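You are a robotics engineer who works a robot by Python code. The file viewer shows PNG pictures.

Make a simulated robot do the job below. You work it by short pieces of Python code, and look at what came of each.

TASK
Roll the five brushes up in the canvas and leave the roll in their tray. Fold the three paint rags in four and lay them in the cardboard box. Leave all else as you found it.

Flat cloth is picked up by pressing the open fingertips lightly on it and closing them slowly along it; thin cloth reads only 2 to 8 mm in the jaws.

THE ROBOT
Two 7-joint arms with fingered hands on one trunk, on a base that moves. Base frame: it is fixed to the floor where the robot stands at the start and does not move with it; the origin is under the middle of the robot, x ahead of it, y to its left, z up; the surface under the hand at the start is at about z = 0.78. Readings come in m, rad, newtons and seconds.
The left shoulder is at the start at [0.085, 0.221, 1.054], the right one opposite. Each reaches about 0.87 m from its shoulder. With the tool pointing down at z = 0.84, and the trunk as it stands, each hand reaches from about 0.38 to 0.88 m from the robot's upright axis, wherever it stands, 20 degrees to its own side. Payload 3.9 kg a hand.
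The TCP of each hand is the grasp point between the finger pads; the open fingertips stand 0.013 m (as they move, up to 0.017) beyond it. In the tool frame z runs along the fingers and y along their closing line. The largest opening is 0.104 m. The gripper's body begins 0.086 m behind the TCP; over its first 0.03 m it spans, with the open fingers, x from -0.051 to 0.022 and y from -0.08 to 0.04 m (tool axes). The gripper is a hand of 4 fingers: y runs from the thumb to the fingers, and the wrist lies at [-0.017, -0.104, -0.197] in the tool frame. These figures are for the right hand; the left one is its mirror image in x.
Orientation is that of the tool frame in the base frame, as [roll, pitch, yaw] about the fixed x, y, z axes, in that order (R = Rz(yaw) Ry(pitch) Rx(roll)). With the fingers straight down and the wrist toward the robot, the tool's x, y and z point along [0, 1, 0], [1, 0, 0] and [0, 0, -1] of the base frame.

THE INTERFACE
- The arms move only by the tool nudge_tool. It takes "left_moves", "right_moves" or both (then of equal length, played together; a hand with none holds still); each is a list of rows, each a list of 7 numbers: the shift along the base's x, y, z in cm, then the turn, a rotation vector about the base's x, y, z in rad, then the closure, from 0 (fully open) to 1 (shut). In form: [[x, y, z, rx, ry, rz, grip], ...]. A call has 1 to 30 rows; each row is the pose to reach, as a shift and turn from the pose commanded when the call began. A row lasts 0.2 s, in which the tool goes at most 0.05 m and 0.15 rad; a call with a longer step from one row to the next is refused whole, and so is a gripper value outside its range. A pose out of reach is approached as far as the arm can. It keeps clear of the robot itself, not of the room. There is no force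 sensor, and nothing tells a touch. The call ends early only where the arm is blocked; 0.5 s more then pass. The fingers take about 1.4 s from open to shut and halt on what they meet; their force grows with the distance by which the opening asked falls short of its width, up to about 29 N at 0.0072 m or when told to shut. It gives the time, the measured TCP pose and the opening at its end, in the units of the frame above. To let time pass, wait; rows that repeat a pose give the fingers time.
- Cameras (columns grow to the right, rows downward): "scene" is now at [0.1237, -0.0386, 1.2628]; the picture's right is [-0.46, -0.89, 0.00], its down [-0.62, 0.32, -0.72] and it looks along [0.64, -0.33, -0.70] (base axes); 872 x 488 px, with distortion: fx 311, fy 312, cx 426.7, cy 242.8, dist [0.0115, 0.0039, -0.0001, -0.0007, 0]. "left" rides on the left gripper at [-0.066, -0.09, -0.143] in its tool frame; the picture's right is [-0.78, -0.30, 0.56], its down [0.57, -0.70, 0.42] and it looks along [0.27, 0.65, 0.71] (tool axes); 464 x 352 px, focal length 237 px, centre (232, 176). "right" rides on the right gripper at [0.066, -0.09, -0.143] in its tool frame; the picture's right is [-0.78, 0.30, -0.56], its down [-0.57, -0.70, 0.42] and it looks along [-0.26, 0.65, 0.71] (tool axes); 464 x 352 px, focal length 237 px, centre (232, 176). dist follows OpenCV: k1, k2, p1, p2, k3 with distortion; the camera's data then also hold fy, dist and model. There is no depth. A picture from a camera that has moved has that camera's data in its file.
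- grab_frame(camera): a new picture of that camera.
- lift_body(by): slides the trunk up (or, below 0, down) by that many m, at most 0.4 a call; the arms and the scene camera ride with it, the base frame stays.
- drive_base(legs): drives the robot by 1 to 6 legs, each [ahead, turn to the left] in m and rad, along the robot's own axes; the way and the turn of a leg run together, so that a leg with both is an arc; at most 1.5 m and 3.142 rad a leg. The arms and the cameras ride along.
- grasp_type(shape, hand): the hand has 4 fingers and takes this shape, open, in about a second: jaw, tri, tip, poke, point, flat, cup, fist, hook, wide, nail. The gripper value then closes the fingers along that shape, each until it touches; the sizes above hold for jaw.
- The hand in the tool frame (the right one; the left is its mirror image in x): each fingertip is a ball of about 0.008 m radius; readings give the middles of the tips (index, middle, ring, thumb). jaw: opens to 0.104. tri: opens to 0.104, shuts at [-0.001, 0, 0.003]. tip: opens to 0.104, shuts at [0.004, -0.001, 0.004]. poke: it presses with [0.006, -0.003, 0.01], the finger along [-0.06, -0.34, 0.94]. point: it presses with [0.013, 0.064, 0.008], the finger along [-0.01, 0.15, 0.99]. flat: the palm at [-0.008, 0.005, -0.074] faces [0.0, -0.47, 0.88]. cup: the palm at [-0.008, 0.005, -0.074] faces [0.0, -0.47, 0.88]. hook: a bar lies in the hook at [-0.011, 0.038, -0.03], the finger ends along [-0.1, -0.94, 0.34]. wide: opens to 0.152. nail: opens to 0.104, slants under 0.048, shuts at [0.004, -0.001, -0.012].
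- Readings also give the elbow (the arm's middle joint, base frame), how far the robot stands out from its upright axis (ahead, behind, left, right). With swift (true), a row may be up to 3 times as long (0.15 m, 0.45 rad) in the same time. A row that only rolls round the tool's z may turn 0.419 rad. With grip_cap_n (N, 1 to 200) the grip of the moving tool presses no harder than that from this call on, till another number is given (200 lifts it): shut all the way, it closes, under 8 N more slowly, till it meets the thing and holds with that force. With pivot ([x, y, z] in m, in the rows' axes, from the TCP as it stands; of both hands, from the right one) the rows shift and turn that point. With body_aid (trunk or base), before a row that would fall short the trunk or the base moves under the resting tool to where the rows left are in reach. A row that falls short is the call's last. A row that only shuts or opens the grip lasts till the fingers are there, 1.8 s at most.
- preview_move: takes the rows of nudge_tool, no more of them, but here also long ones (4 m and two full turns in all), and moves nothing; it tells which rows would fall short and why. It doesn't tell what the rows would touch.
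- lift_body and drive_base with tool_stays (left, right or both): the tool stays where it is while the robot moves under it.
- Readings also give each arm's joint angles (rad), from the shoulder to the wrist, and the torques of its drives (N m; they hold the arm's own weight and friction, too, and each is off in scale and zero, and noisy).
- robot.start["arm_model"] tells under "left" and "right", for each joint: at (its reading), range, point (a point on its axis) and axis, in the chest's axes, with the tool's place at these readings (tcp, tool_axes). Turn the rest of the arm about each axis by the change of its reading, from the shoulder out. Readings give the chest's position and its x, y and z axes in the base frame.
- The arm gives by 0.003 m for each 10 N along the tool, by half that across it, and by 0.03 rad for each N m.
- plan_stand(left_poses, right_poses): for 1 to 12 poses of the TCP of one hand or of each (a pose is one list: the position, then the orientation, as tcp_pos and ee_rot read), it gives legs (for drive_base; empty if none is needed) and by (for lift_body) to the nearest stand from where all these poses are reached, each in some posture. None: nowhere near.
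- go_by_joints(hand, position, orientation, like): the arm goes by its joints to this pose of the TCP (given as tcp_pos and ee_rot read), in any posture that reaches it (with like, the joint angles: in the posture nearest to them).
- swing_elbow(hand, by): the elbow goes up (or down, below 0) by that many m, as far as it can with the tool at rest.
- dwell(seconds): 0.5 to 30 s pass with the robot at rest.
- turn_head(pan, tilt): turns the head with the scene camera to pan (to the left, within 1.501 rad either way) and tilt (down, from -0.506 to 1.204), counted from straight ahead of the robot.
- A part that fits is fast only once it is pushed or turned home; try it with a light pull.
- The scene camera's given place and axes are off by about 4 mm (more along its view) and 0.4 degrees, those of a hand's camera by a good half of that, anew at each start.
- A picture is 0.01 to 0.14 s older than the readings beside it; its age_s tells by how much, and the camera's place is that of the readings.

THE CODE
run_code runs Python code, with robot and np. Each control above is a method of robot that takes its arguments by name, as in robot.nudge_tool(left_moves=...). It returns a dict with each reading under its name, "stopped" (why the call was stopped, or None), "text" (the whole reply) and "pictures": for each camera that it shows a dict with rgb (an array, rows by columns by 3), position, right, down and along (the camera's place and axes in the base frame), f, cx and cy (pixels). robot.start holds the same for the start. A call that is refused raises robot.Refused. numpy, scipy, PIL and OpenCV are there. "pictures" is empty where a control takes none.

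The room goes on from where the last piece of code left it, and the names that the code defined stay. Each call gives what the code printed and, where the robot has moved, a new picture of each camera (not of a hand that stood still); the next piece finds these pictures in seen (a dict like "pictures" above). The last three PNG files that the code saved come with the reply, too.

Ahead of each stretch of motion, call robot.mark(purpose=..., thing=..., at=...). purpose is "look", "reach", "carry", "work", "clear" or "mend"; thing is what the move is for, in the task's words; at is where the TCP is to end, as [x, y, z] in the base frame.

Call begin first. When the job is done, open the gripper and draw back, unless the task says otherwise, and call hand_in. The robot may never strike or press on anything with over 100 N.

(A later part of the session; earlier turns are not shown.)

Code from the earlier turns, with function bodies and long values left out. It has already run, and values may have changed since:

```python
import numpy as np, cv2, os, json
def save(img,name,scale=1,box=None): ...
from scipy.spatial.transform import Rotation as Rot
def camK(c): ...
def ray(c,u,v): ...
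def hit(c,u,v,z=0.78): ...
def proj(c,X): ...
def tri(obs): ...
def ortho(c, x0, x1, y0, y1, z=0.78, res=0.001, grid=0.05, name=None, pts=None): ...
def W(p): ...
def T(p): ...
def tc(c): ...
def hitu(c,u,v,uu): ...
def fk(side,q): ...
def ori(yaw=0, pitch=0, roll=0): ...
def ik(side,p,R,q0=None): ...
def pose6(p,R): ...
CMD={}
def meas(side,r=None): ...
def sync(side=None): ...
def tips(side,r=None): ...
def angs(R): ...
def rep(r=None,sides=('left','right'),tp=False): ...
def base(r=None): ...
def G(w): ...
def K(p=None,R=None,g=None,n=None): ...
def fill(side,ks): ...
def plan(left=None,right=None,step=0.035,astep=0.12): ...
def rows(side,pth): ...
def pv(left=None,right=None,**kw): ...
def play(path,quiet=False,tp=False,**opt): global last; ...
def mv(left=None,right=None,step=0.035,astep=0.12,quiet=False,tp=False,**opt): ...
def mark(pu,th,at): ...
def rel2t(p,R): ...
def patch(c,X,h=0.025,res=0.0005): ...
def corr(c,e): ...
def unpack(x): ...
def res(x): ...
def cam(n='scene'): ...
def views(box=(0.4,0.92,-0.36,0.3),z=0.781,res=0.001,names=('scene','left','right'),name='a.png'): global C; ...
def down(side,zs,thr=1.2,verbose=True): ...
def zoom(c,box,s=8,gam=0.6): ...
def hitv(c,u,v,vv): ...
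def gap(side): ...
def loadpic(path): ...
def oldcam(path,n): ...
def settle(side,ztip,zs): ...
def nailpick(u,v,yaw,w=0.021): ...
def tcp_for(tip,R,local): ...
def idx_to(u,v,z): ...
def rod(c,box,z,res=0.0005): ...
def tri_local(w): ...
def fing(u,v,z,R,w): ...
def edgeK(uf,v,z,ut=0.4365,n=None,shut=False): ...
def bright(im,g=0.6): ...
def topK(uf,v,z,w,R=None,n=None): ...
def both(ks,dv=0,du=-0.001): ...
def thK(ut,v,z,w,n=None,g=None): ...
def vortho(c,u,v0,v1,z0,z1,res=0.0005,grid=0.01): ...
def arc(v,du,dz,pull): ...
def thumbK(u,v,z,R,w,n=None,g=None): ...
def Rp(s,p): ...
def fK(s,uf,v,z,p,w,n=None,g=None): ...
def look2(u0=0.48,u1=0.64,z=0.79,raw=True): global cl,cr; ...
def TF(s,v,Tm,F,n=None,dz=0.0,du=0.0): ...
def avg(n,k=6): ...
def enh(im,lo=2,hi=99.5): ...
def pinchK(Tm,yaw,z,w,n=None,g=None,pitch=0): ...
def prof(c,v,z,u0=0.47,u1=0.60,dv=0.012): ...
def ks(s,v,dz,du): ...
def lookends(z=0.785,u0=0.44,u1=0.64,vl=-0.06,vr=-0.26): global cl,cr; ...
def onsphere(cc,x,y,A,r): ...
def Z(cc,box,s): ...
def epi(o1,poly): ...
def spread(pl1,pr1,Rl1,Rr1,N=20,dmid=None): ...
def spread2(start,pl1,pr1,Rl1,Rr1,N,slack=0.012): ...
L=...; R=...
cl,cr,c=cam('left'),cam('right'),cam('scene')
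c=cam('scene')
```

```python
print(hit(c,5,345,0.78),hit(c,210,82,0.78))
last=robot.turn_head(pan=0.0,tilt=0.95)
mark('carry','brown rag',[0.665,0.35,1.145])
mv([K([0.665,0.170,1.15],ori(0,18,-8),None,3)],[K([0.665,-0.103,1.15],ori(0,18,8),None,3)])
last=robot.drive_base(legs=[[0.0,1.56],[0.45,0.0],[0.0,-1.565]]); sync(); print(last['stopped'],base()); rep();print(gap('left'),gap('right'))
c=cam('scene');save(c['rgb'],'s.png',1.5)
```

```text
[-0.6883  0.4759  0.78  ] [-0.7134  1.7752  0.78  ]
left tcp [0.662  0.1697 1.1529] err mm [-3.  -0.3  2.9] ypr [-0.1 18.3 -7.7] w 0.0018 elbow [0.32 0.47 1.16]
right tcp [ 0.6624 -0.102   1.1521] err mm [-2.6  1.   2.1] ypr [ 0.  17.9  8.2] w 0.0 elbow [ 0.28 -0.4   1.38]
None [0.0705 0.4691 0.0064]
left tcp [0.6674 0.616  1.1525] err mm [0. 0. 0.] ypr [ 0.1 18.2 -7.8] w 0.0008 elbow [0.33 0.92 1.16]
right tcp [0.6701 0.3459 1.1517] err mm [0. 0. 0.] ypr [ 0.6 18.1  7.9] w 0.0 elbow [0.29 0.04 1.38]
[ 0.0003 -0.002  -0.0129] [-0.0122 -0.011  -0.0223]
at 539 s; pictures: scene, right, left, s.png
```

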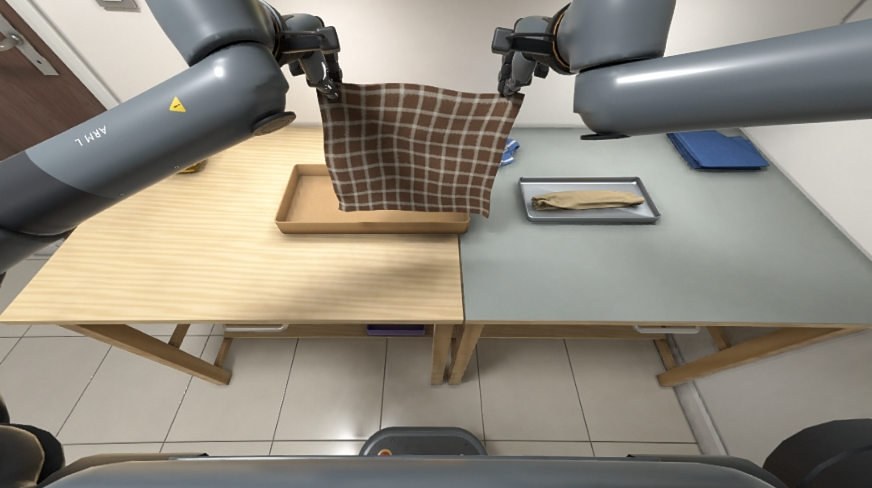

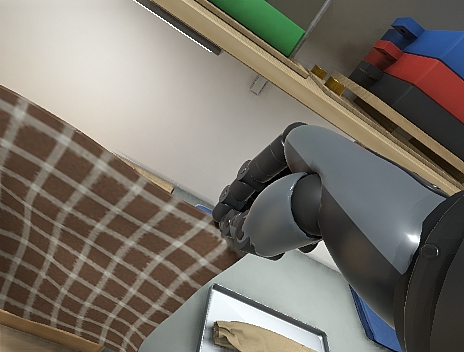

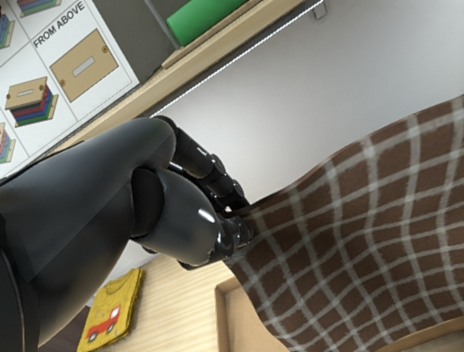

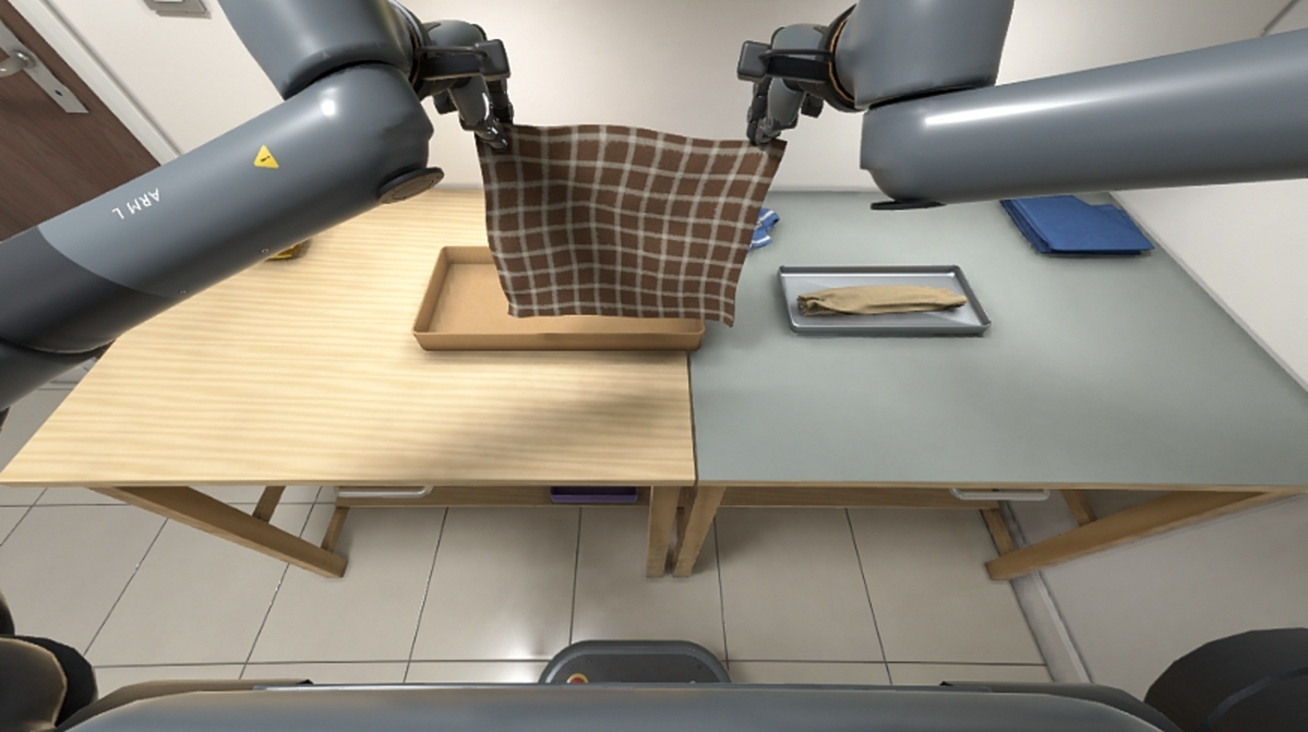

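```python
c=avg('scene',3)
a=ortho(c,0.42,0.92,0.15,0.95,0.779,0.0007,0.05); save(bright(a,0.8),'a.png')
VC=0.49;HS=0.1365
def two(u,z,p,n,r_=5,g=None,hs=None,dzl=-0.006,dul=0.0):
    hs=HS if hs is None else hs
    return K([u+dul,VC+hs,z+dzl],ori(0,p,-r_),g,n),K([u,VC-hs,z+0.004],ori(0,p,r_),g,n)
def seq(*ks): return [k[0] for k in ks],[k[1] for k in ks]
for u0,p0 in((0.49,-15),(0.49,-22),(0.50,-20),(0.51,-15)):
    L,R=seq(two(0.645,1.148,12,2),two(0.52,1.115,p0+4,7),two(u0,1.095,p0,4),two(u0+0.02,1.06,p0,3),two(0.65,0.935,0,10))
    o=pv(L,R)
    if 'every row' in o['text']: print(u0,p0);break
```

```text
left hand would fall short: row 13 (row 13: joint 4, 6 at its end (1 is at the shoulder); short by 0.004 m and 0.0 rad; another posture of the arm reaches the last pose; with body_aid the robot looks for a place from which the rows are in reach)
left fingertips at the last pose, as now bent (base frame): [[0.78, 0.458, 0.925], [0.782, 0.477, 0.925], [0.776, 0.504, 0.99], [0.765, 0.468, 0.927]]
right fingertips at the last pose, as now bent (base frame): [[0.719, 0.207, 0.937], [0.717, 0.189, 0.934], [0.7, 0.168, 1.0], [0.713, 0.2, 0.939]]
every row is in reach
left fingertips at the last pose, as now bent (base frame): [[0.78, 0.458, 0.925], [0.782, 0.477, 0.925], [0.776, 0.504, 0.99], [0.765, 0.468, 0.927]]
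right fingertips at the last pose, as now bent (base frame): [[0.719, 0.207, 0.937], [0.717, 0.189, 0.934], [0.7, 0.168, 1.0], [0.713, 0.2, 0.939]]
0.49 -22
at 539 s; pictures: scene, a.png
```

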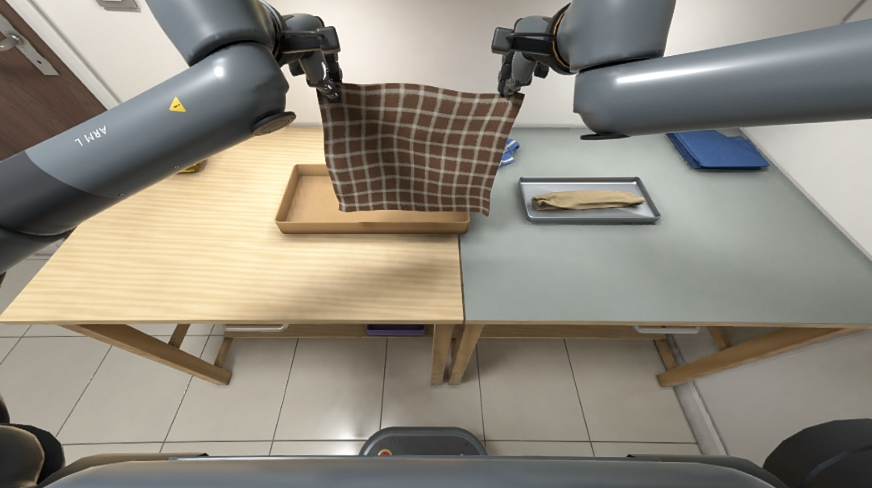

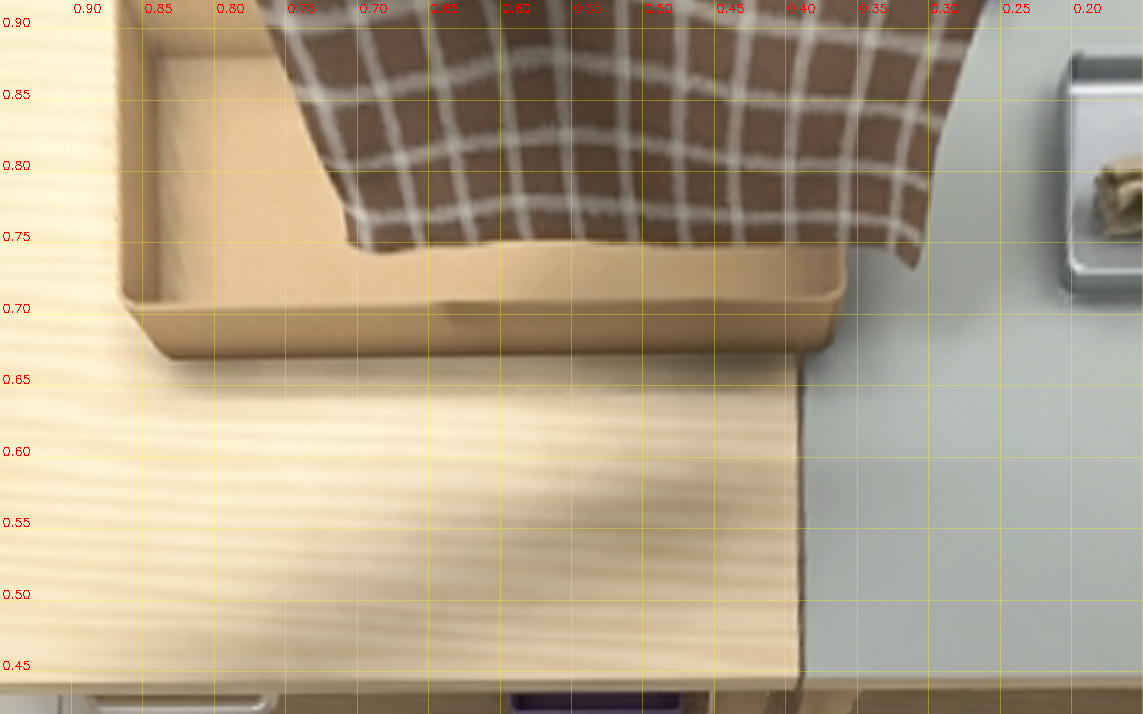

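```python
mark('work','brown rag',[0.485,0.355,0.80])
u0,p0=0.49,-22
L,R=seq(two(0.655,1.149,14,2),two(0.52,1.118,p0+4,9),two(u0,1.10,p0,4),two(u0+0.001,1.085,p0,2),two(u0+0.02,1.055,p0,3),two(0.65,0.94,0,10))
o=pv(L,R)
if 'every row' in o['text']: mv(L,R);print(gap('left'),gap('right'))
def lookrag(u0=0.42,u1=0.72,v0=0.27,v1=0.71,z=0.783,hands=True):
    global c,cl,cr
    c=avg('scene',3)
    save(bright(ortho(c,u0,u1,v0,v1,z,0.0004,0.02),0.75),'a.png')
    if hands:
        cl,cr=avg('left',2),avg('right',2)
        save(np.hstack([bright(cl['rgb']),bright(cr['rgb'])]),'b.png',1.7)
lookrag()
```

```text
every row is in reach
left fingertips at the last pose, as now bent (base frame): [[0.78, 0.458, 0.93], [0.782, 0.477, 0.93], [0.776, 0.504, 0.995], [0.765, 0.468, 0.932]]
right fingertips at the last pose, as now bent (base frame): [[0.719, 0.207, 0.942], [0.717, 0.189, 0.939], [0.7, 0.168, 1.005], [0.713, 0.2, 0.944]]
left tcp [0.6503 0.6282 0.9361] err mm [0.3 1.7 2.1] ypr [-0.  0. -5.] w 0.0008 elbow [0.3  0.91 1.09]
right tcp [0.6497 0.3546 0.9442] err mm [-0.3  1.1  0.2] ypr [0.  0.  5.1] w 0.0 elbow [0.37 0.08 1.32]
[ 0.0003 -0.002  -0.0129] [-0.0122 -0.011  -0.0223]
at 546 s; pictures: scene, right, left, a.png, b.png
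```

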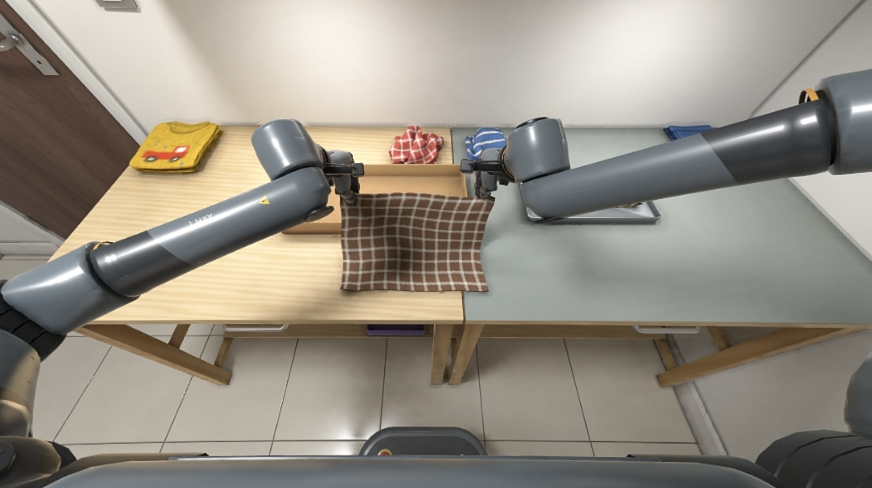

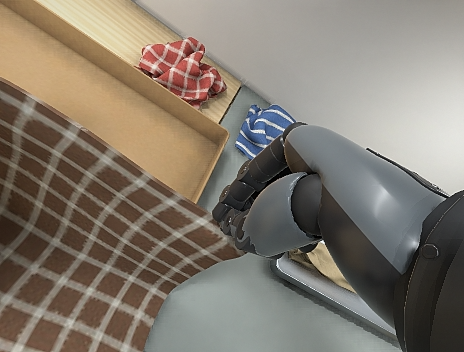

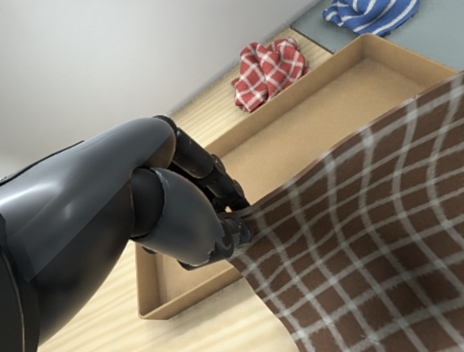

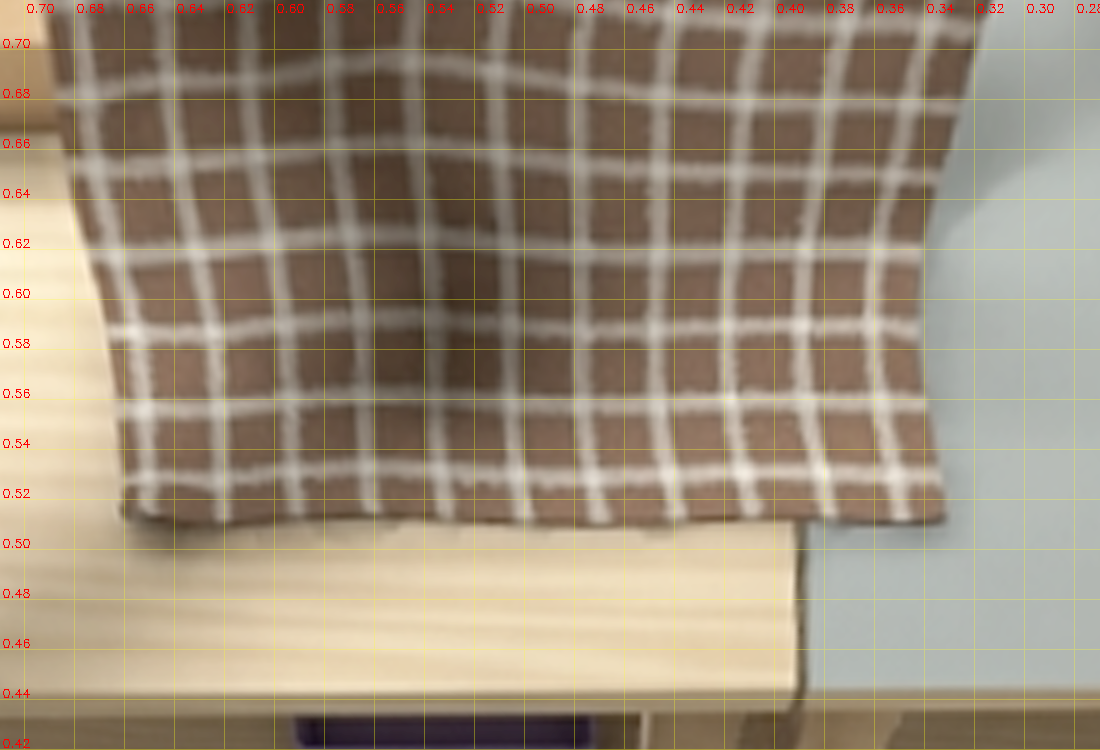

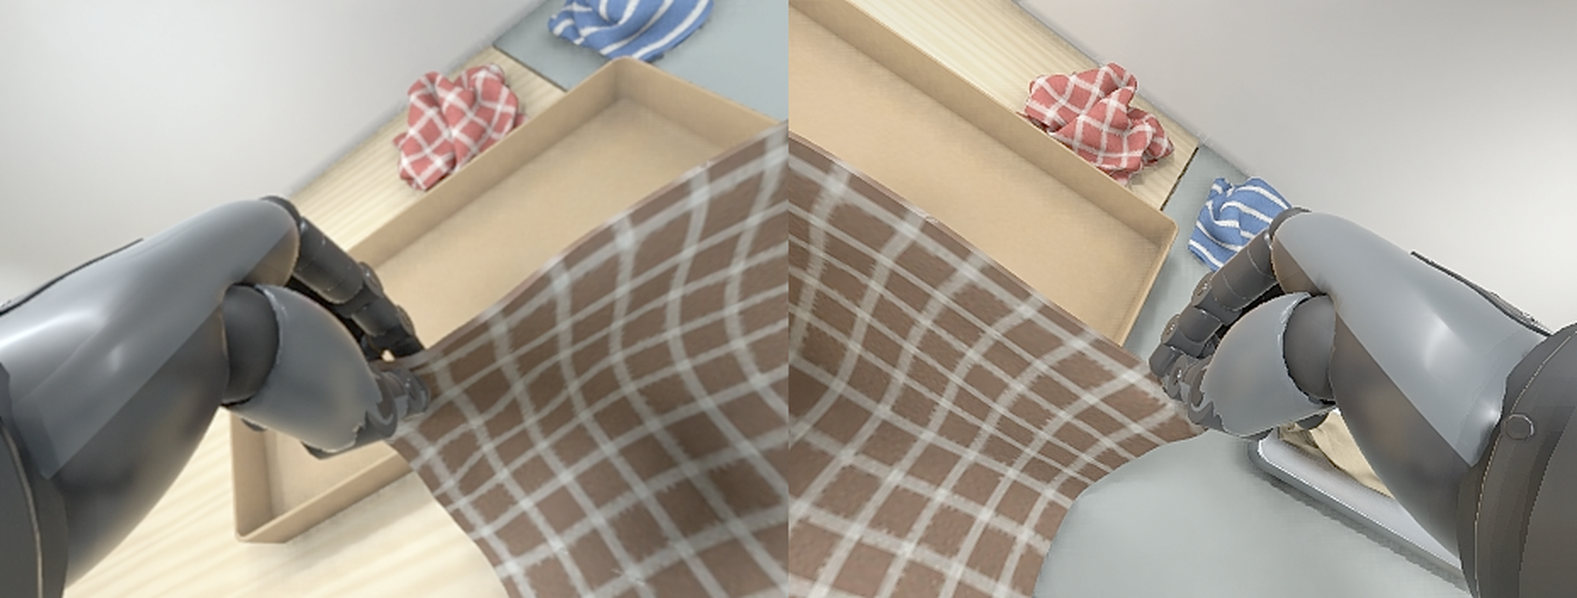

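```python
VC=0.492
def two2(u,z,p,n,dul,dzl=0.0,r_=4): 
    return K([u+dul,VC+HS,z+dzl],ori(0,p,-r_),None,n),K([u,VC-HS,z],ori(0,p,r_),None,n)
L,R=seq(two2(0.642,0.930,6,2,0.0,-0.009),two2(0.602,0.905,18,4,0.004,-0.008),two2(0.562,0.868,28,4,0.008,-0.005),two2(0.528,0.822,35,5,0.012,0))
o=pv(L,R)
if 'every row' in o['text']: mv(L,R,tp=True);print(gap('left'),gap('right'))
lookrag()
```

```text
every row is in reach
left fingertips at the last pose, as now bent (base frame): [[0.674, 0.484, 0.825], [0.675, 0.504, 0.822], [0.634, 0.536, 0.869], [0.661, 0.494, 0.816]]
right fingertips at the last pose, as now bent (base frame): [[0.601, 0.235, 0.824], [0.599, 0.217, 0.823], [0.547, 0.207, 0.87], [0.595, 0.229, 0.823]]
left tcp [0.5392 0.6298 0.8233] err mm [-0.8  1.3  1.3] ypr [-0. 35. -4.] w 0.0008 elbow [0.14 0.92 1.02]
   tips [[0.5513, 0.6225, 0.8271], [0.5473, 0.6411, 0.8238], [0.4999, 0.6638, 0.8709], [0.5349, 0.6286, 0.8179]] 
   q [-0.04, 0.953, -0.969, 2.014, -0.99, -0.901, 1.897] tau [4.66, 4.75, 5.43, 6.34, -0.86, -0.34, 0.32]
right tcp [0.5272 0.357  0.8214] err mm [-0.8  1.5 -0.6] ypr [-0.  35.1  3.9] w 0.0 elbow [0.36 0.06 1.13]
   tips [[0.534, 0.3638, 0.8231], [0.5353, 0.3459, 0.8215], [0.4873, 0.3237, 0.8692], [0.5292, 0.3552, 0.824]] 
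   q [1.04, 0.958, -2.154, 2.079, -0.6, -1.532, 2.428] tau [11.67, 4.28, 4.9, 5.6, -1.23, -0.53, -0.1]
[ 0.0024 -0.002  -0.0129] [-0.013  -0.0121 -0.0231]
at 552 s; pictures: scene, right, left, a.png, b.png
```

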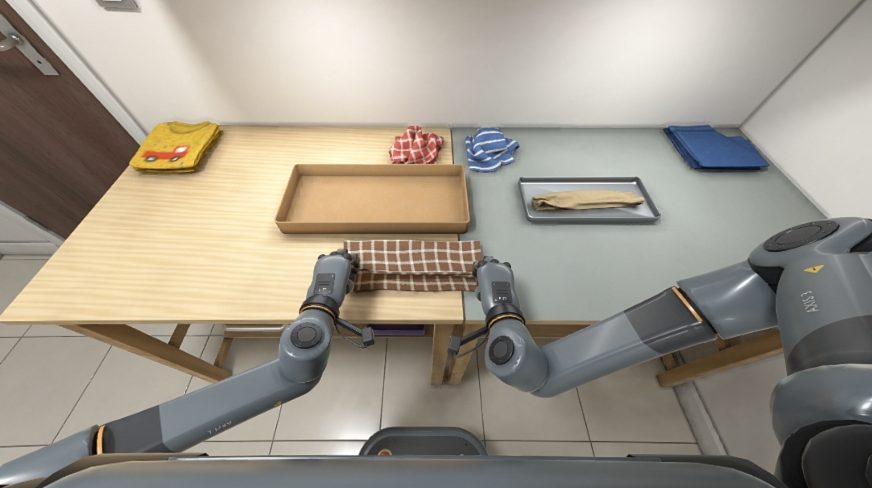

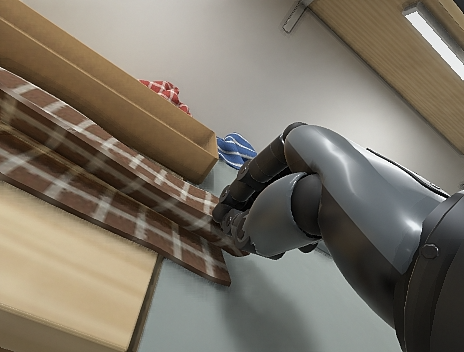

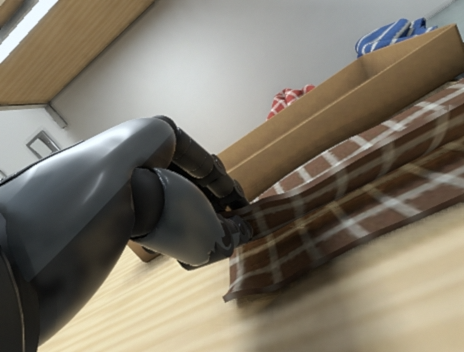

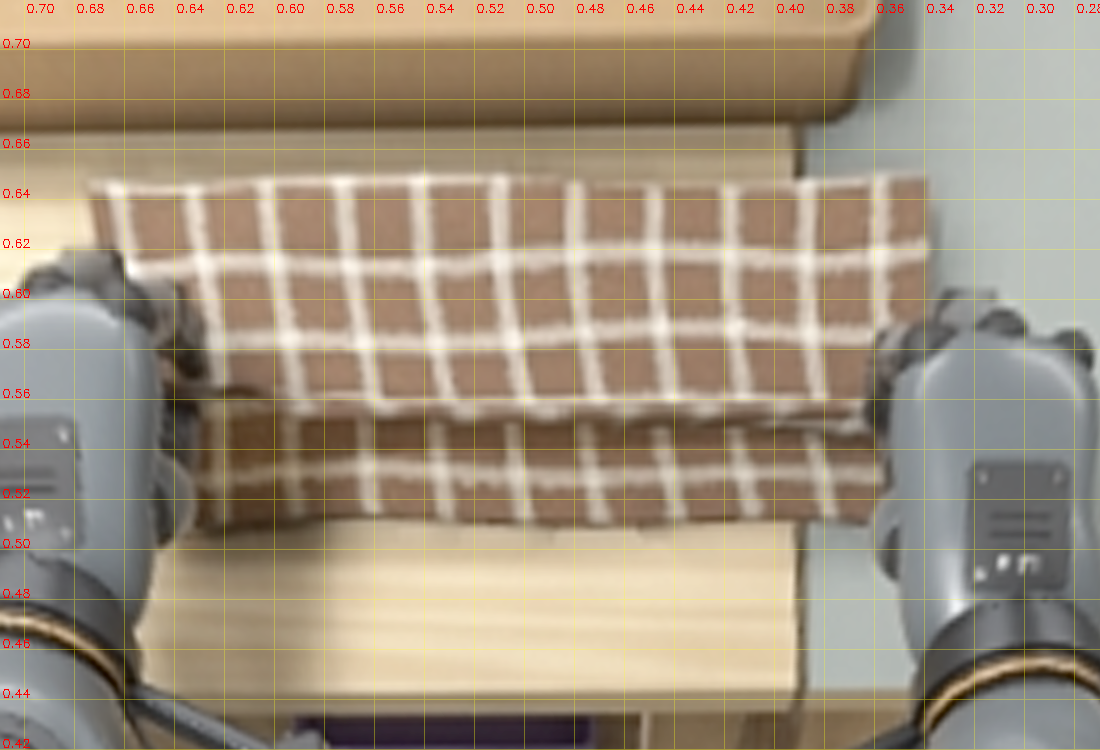

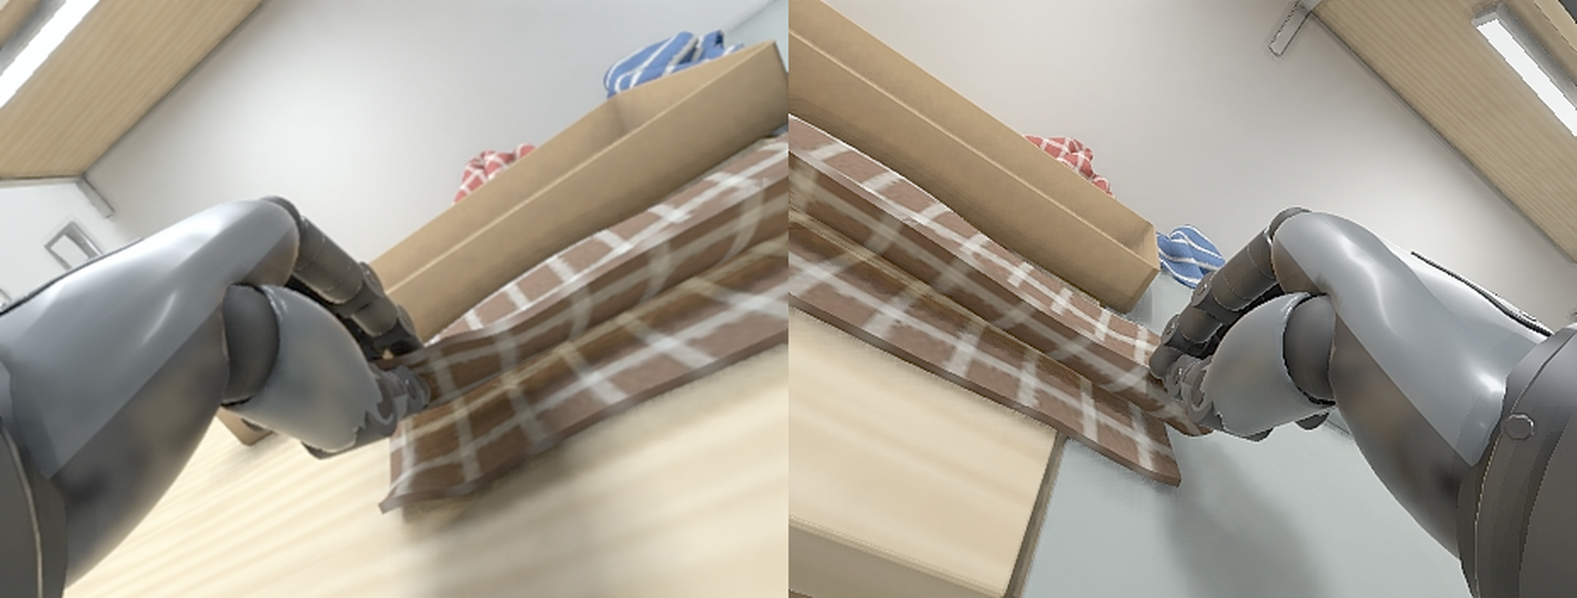

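```python
Rl,Rr=ori(0,38,-4),ori(0,38,4)
L=[K([0.527,0.630,0.803],Rl,None,4),K([0.532,0.632,0.807],Rl,G(0.022),3),K([0.500,0.655,0.808],Rl,G(0.024),4),K([0.48,0.675,0.84],Rl,G(0.03),3)]
R=[K([0.515,0.357,0.798],Rr,None,4),K([0.521,0.355,0.806],Rr,G(0.022),3),K([0.492,0.335,0.808],Rr,G(0.024),4),K([0.475,0.315,0.84],Rr,G(0.03),3)]
o=pv(L,R)
if 'every row' in o['text']:
    mv(L[:1],R[:1],tp=True)
    mark('clear','brown rag',[0.475,0.315,0.84])
    mv(L[1:],R[1:])
lookrag()
```

```text
every row is in reach
left fingertips at the last pose, as now bent (base frame): [[0.627, 0.543, 0.844], [0.627, 0.562, 0.841], [0.583, 0.595, 0.885], [0.613, 0.553, 0.834]]
right fingertips at the last pose, as now bent (base frame): [[0.54, 0.208, 0.842], [0.538, 0.19, 0.84], [0.484, 0.179, 0.886], [0.534, 0.2, 0.843]]
left tcp [0.5268 0.6311 0.8025] err mm [-0.2  1.1 -0.5] ypr [-0.  37.8 -4. ] w 0.0008 elbow [0.13 0.91 1.01]
   tips [[0.5387, 0.6239, 0.8068], [0.5348, 0.6424, 0.8034], [0.4852, 0.6649, 0.8482], [0.5228, 0.6299, 0.7969]] 
   q [-0.075, 0.934, -0.986, 1.941, -1.15, -0.904, 2.026] tau [2.93, 5.38, 5.61, 6.05, -0.37, -0.45, 0.16]
right tcp [0.5144 0.3571 0.7987] err mm [-0.6  0.1  0.7] ypr [ 0.1 38.2  3.8] w 0.0 elbow [0.35 0.07 1.09]
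   tips [[0.521, 0.3639, 0.8007], [0.5213, 0.3462, 0.8001], [0.4719, 0.3239, 0.8443], [0.5165, 0.3555, 0.801]] 
   q [0.918, 0.908, -2.117, 1.983, -0.703, -1.576, 2.431] tau [10.97, 3.1, 5.08, 6.21, -0.81, -0.26, -0.1]
left tcp [0.479  0.6769 0.8392] err mm [-1.   1.9 -0.8] ypr [-0.  37.8 -4. ] w 0.0292 elbow [0.1  0.95 1.08]
right tcp [0.4747 0.3161 0.84  ] err mm [-0.3  1.1  0. ] ypr [ 0.1 38.1  3.8] w 0.0286 elbow [0.31 0.02 1.13]
at 556 s; pictures: scene, right, left, a.png, b.png
```

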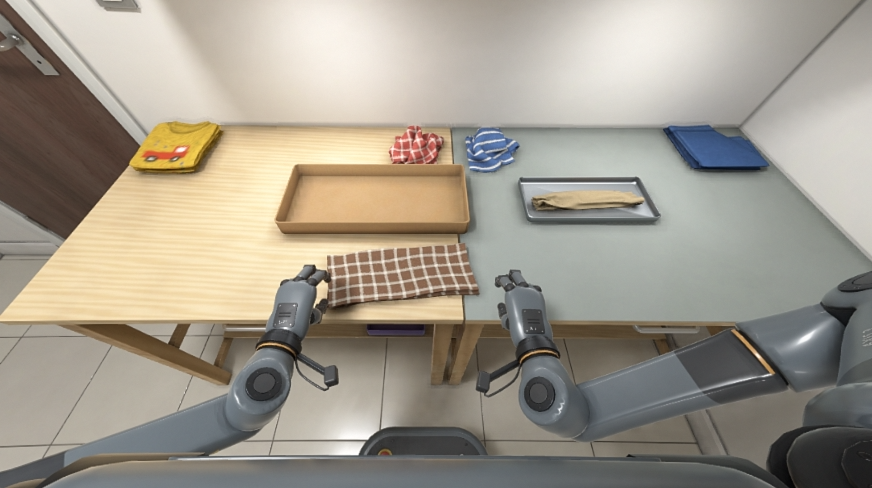

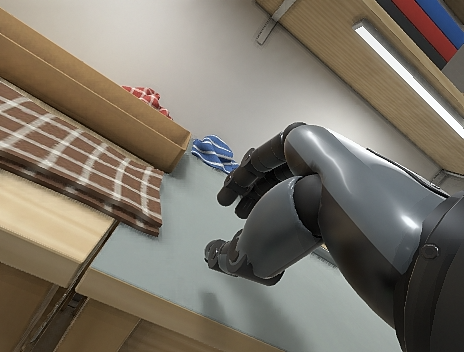

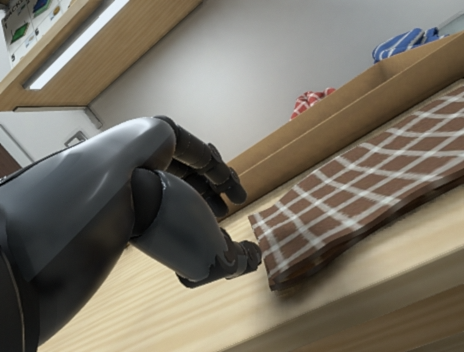

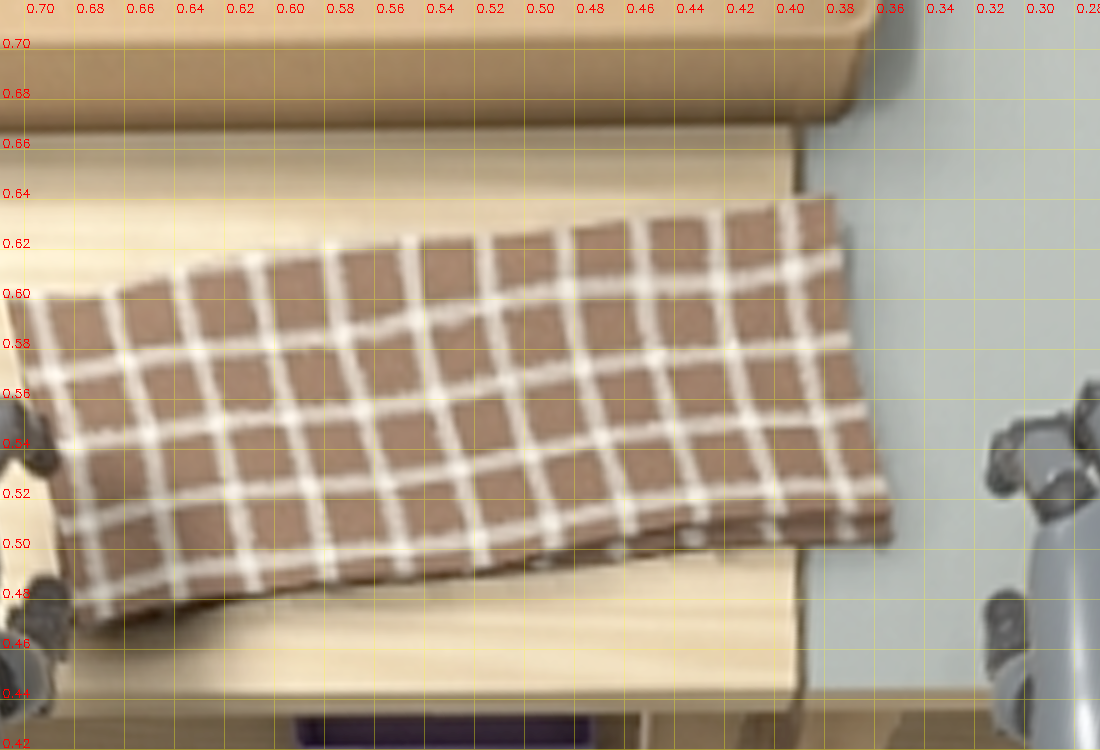

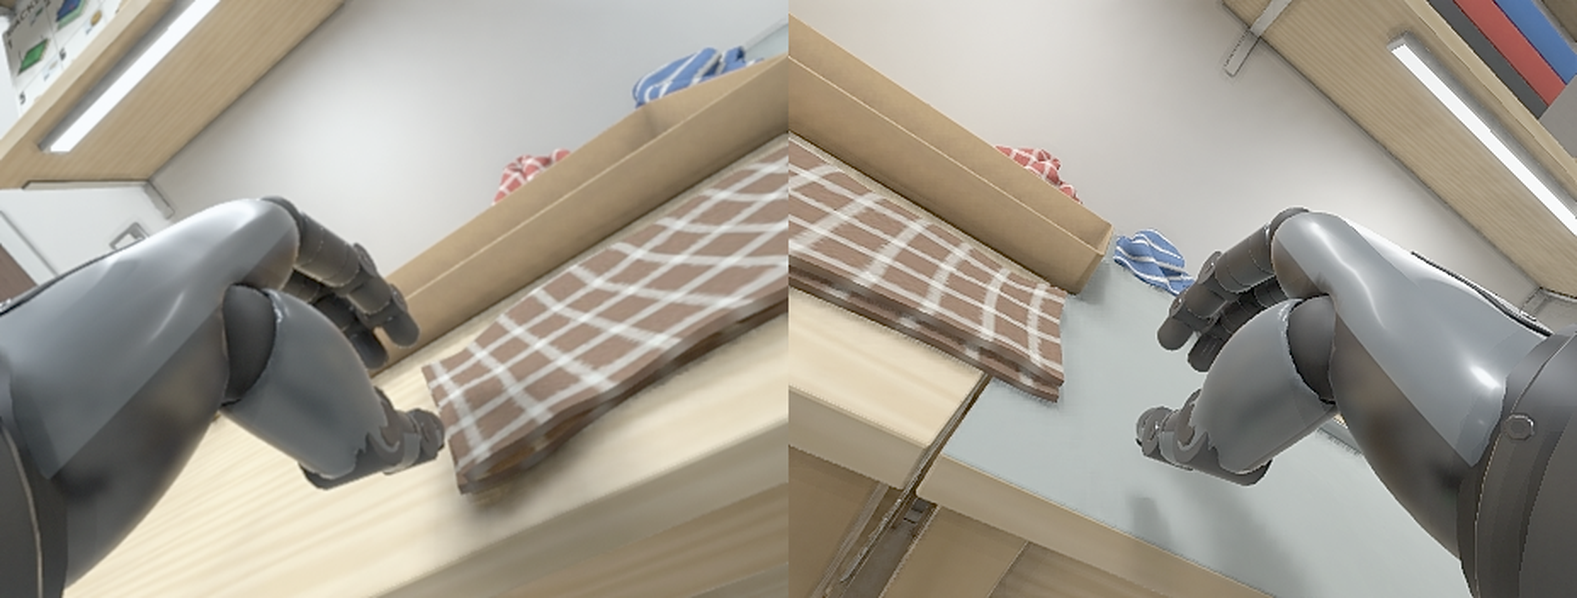

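```python
def lean(R_,a): return Rot.from_euler('y',-a,degrees=True).as_matrix()@R_
PN,PF=np.array([0.514,0.5205]),np.array([0.601,0.5385])
for ln,lf in((8,-4),(12,-6),(15,-10)):
    RL,RR=lean(ori(-80,0),lf),lean(ori(100,0),ln)
    L=[K([0.55,0.63,0.865],ori(-38,20),G(0.05),6),K([*PF,0.835],RL,G(0.06),7),K([*PF,0.793],RL,G(0.06),3)]
    R=[K([0.49,0.40,0.865],ori(45,20),G(0.05),6),K([*PN,0.835],RR,G(0.06),7),K([*PN,0.793],RR,G(0.06),3)]
    o=pv(L,R)
    if 'every row' in o['text']: print(ln,lf);break
```

```text
every row is in reach
left fingertips at the last pose, as now bent (base frame): [[0.695, 0.371, 0.789], [0.715, 0.37, 0.788], [0.739, 0.398, 0.845], [0.706, 0.417, 0.79]]
right fingertips at the last pose, as now bent (base frame): [[0.609, 0.417, 0.787], [0.629, 0.416, 0.79], [0.638, 0.387, 0.851], [0.615, 0.371, 0.791]]
8 -4
at 556 s; pictures: scene
```

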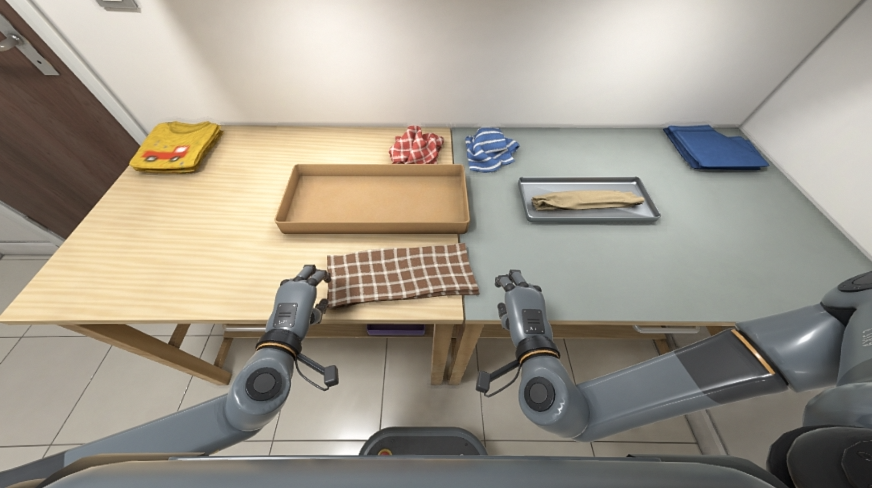

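```python
mark('reach','brown rag',[*PN,0.793])
mv(L[:2],R[:2],tp=True)
lookrag(v0=0.31,v1=0.75)
pts=list(tips('left')[[0,1,3]])+list(tips('right')[[0,1,3]])
a=ortho(cl,0.45,0.67,0.42,0.64,0.787,0.0004,0.02,pts=pts);b=ortho(cr,0.45,0.67,0.42,0.64,0.787,0.0004,0.02,pts=pts)
save(np.hstack([bright(a),bright(b)]),'s.png',1.3)
```

```text
left tcp [0.6017 0.5394 0.8357] err mm [0.7 0.9 0.7] ypr [-80.   -0.3  -4.1] w 0.061 elbow [0.41 0.83 1.24]
   tips [[0.599, 0.4996, 0.8322], [0.6199, 0.504, 0.8307], [0.6339, 0.5523, 0.8869], [0.5944, 0.5768, 0.8332]] 
   q [1.531, 0.883, -2.173, 1.51, -0.178, 0.468, 1.552] tau [15.75, 5.75, 8.36, -0.75, 0.65, 0.15, 0.24]
right tcp [0.5131 0.5201 0.8348] err mm [-0.9 -0.4 -0.2] ypr [100.   -1.5  -8.1] w 0.0588 elbow [0.43 0.15 1.23]
   tips [[0.4974, 0.5554, 0.8288], [0.5181, 0.5584, 0.8312], [0.5361, 0.5182, 0.8936], [0.5202, 0.4825, 0.833]] 
   q [1.503, 0.745, -1.991, 1.669, -0.862, 0.314, 1.939] tau [16.3, 3.98, 8.32, 1.18, 0.53, -0.25, -0.04]
at 559 s; pictures: scene, right, left, a.png, b.png, s.png
```

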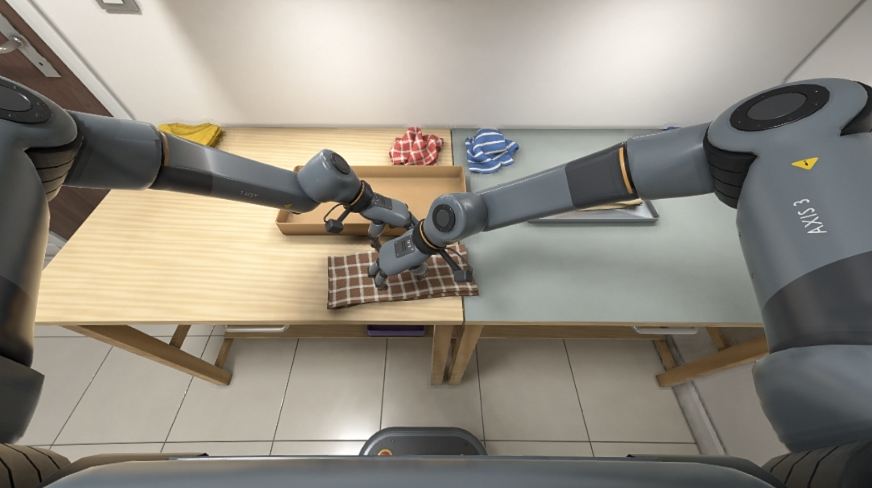

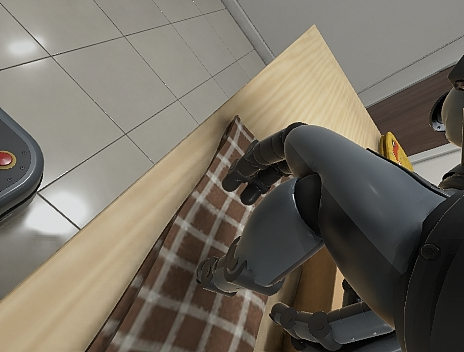

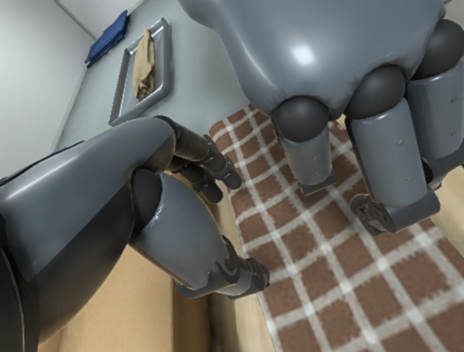

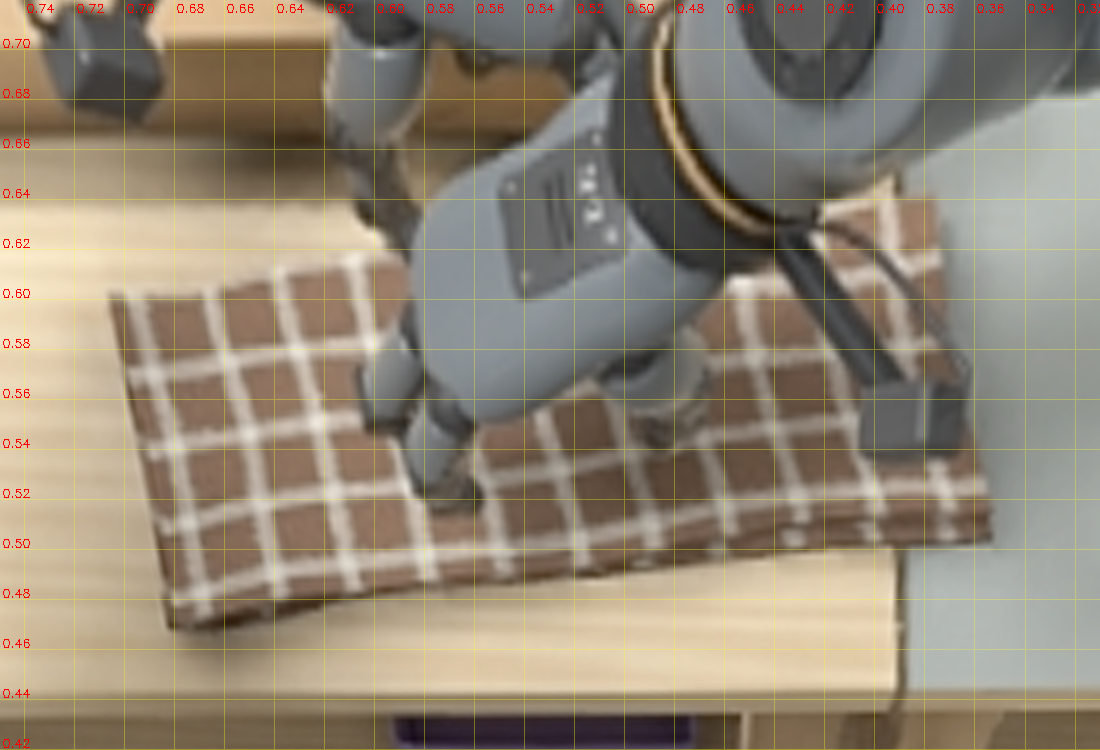

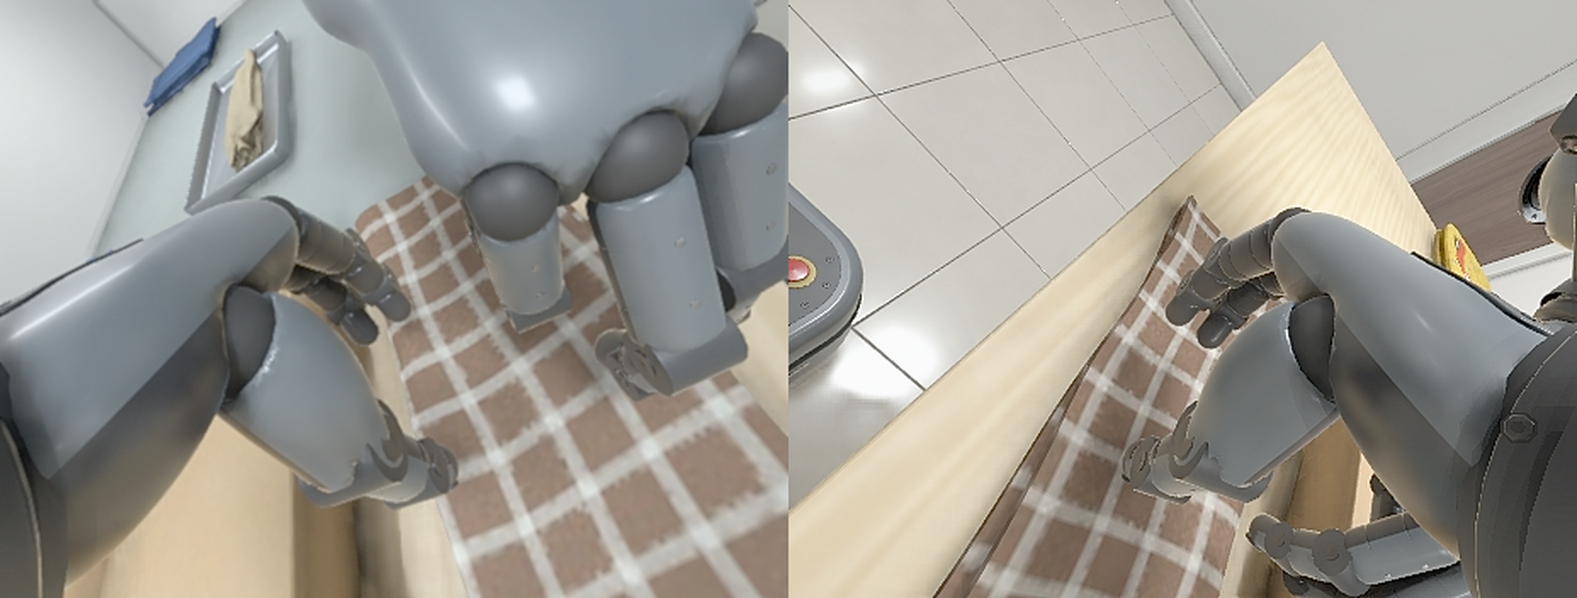

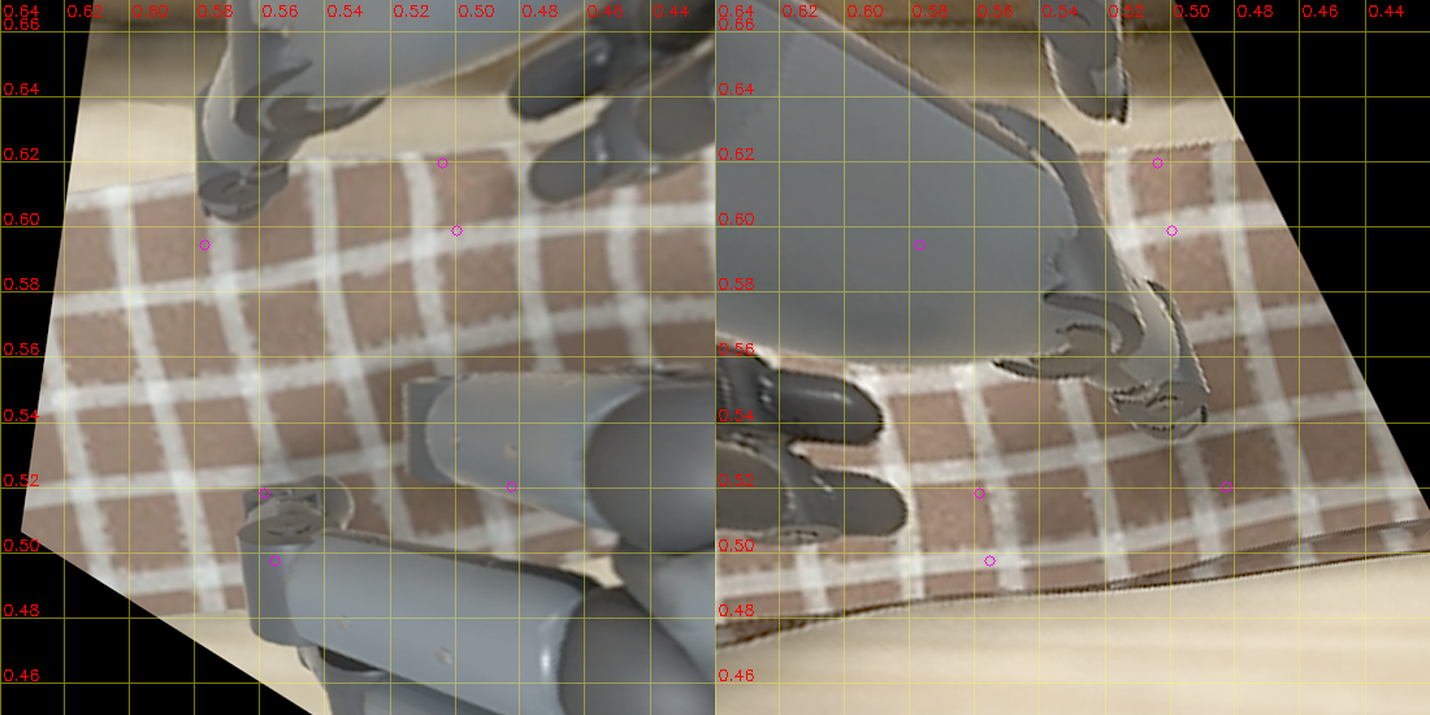

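```python
PN,PF=np.array([0.5145,0.518]),np.array([0.5965,0.5365])
L=[K([*PF,0.803],RL,G(0.06),2),K([*PF,0.7925],RL,G(0.06),2),K([*PF,0.7925],RL,1.0,13),K(n=1)]
R=[K([*PN,0.803],RR,G(0.06),2),K([*PN,0.7925],RR,G(0.06),2),K([*PN,0.7925],RR,1.0,13),K(n=1)]
o=pv(L,R)
if 'every row' in o['text']:
    mv(L,R,tp=True);print(gap('left'),gap('right'))
    mark('work','brown rag',[*PN,0.99])
    mv([K([*PF,0.85],None,None,6)],[K([*PN,0.85],None,None,6)]);print(gap('left'),gap('right'))
c,cl,cr=avg('scene',2),avg('left',2),avg('right',2)
save(np.hstack([bright(cl['rgb']),bright(cr['rgb'])]),'b.png',1.7);save(zoom(c,(310,200,500,330),6,0.7),'s.png')
```

```text
every row is in reach
left fingertips at the last pose, as now bent (base frame): [[0.688, 0.355, 0.788], [0.709, 0.354, 0.787], [0.734, 0.397, 0.844], [0.702, 0.43, 0.79]]
right fingertips at the last pose, as now bent (base frame): [[0.609, 0.43, 0.786], [0.629, 0.428, 0.789], [0.638, 0.385, 0.85], [0.615, 0.354, 0.79]]
left tcp [0.596  0.535  0.7966] err mm [-0.5 -1.5  4.1] ypr [-80.   -0.4  -3.8] w 0.0102 elbow [0.41 0.82 1.22]
   tips [[0.59, 0.5207, 0.7936], [0.6091, 0.5223, 0.7925], [0.6287, 0.5453, 0.8591], [0.5942, 0.5408, 0.7961]] 
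   q [1.435, 0.829, -2.147, 1.449, -0.171, 0.429, 1.499] tau [12.74, 5.6, 4.32, -1.45, 0.12, -0.24, 0.19]
right tcp [0.513  0.5204 0.7978] err mm [-1.5  2.4  5.3] ypr [99.8 -1.  -8.2] w 0.0103 elbow [0.43 0.16 1.2 ]
   tips [[0.5032, 0.5331, 0.7939], [0.522, 0.5331, 0.7969], [0.5343, 0.5207, 0.866], [0.5151, 0.5131, 0.7981]] 
   q [1.4, 0.702, -1.976, 1.59, -0.859, 0.295, 1.866] tau [13.16, 3.65, 3.91, 0.04, -0.29, 0.33, -0.25]
[ 0.0031  0.0048 -0.0149] [ 0.0057  0.0025 -0.0129]
left tcp [0.5958 0.5365 0.8512] err mm [-0.7  0.   1.2] ypr [-79.9  -0.7  -3.8] w 0.0081 elbow [0.41 0.83 1.26]
right tcp [0.514  0.5184 0.8511] err mm [-0.5  0.4  1.1] ypr [99.9 -1.5 -8. ] w 0.0064 elbow [0.43 0.14 1.24]
[ 0.0023  0.0039 -0.0145] [ 0.0048  0.0014 -0.0142]
at 568 s; pictures: scene, right, left, b.png, s.png
```

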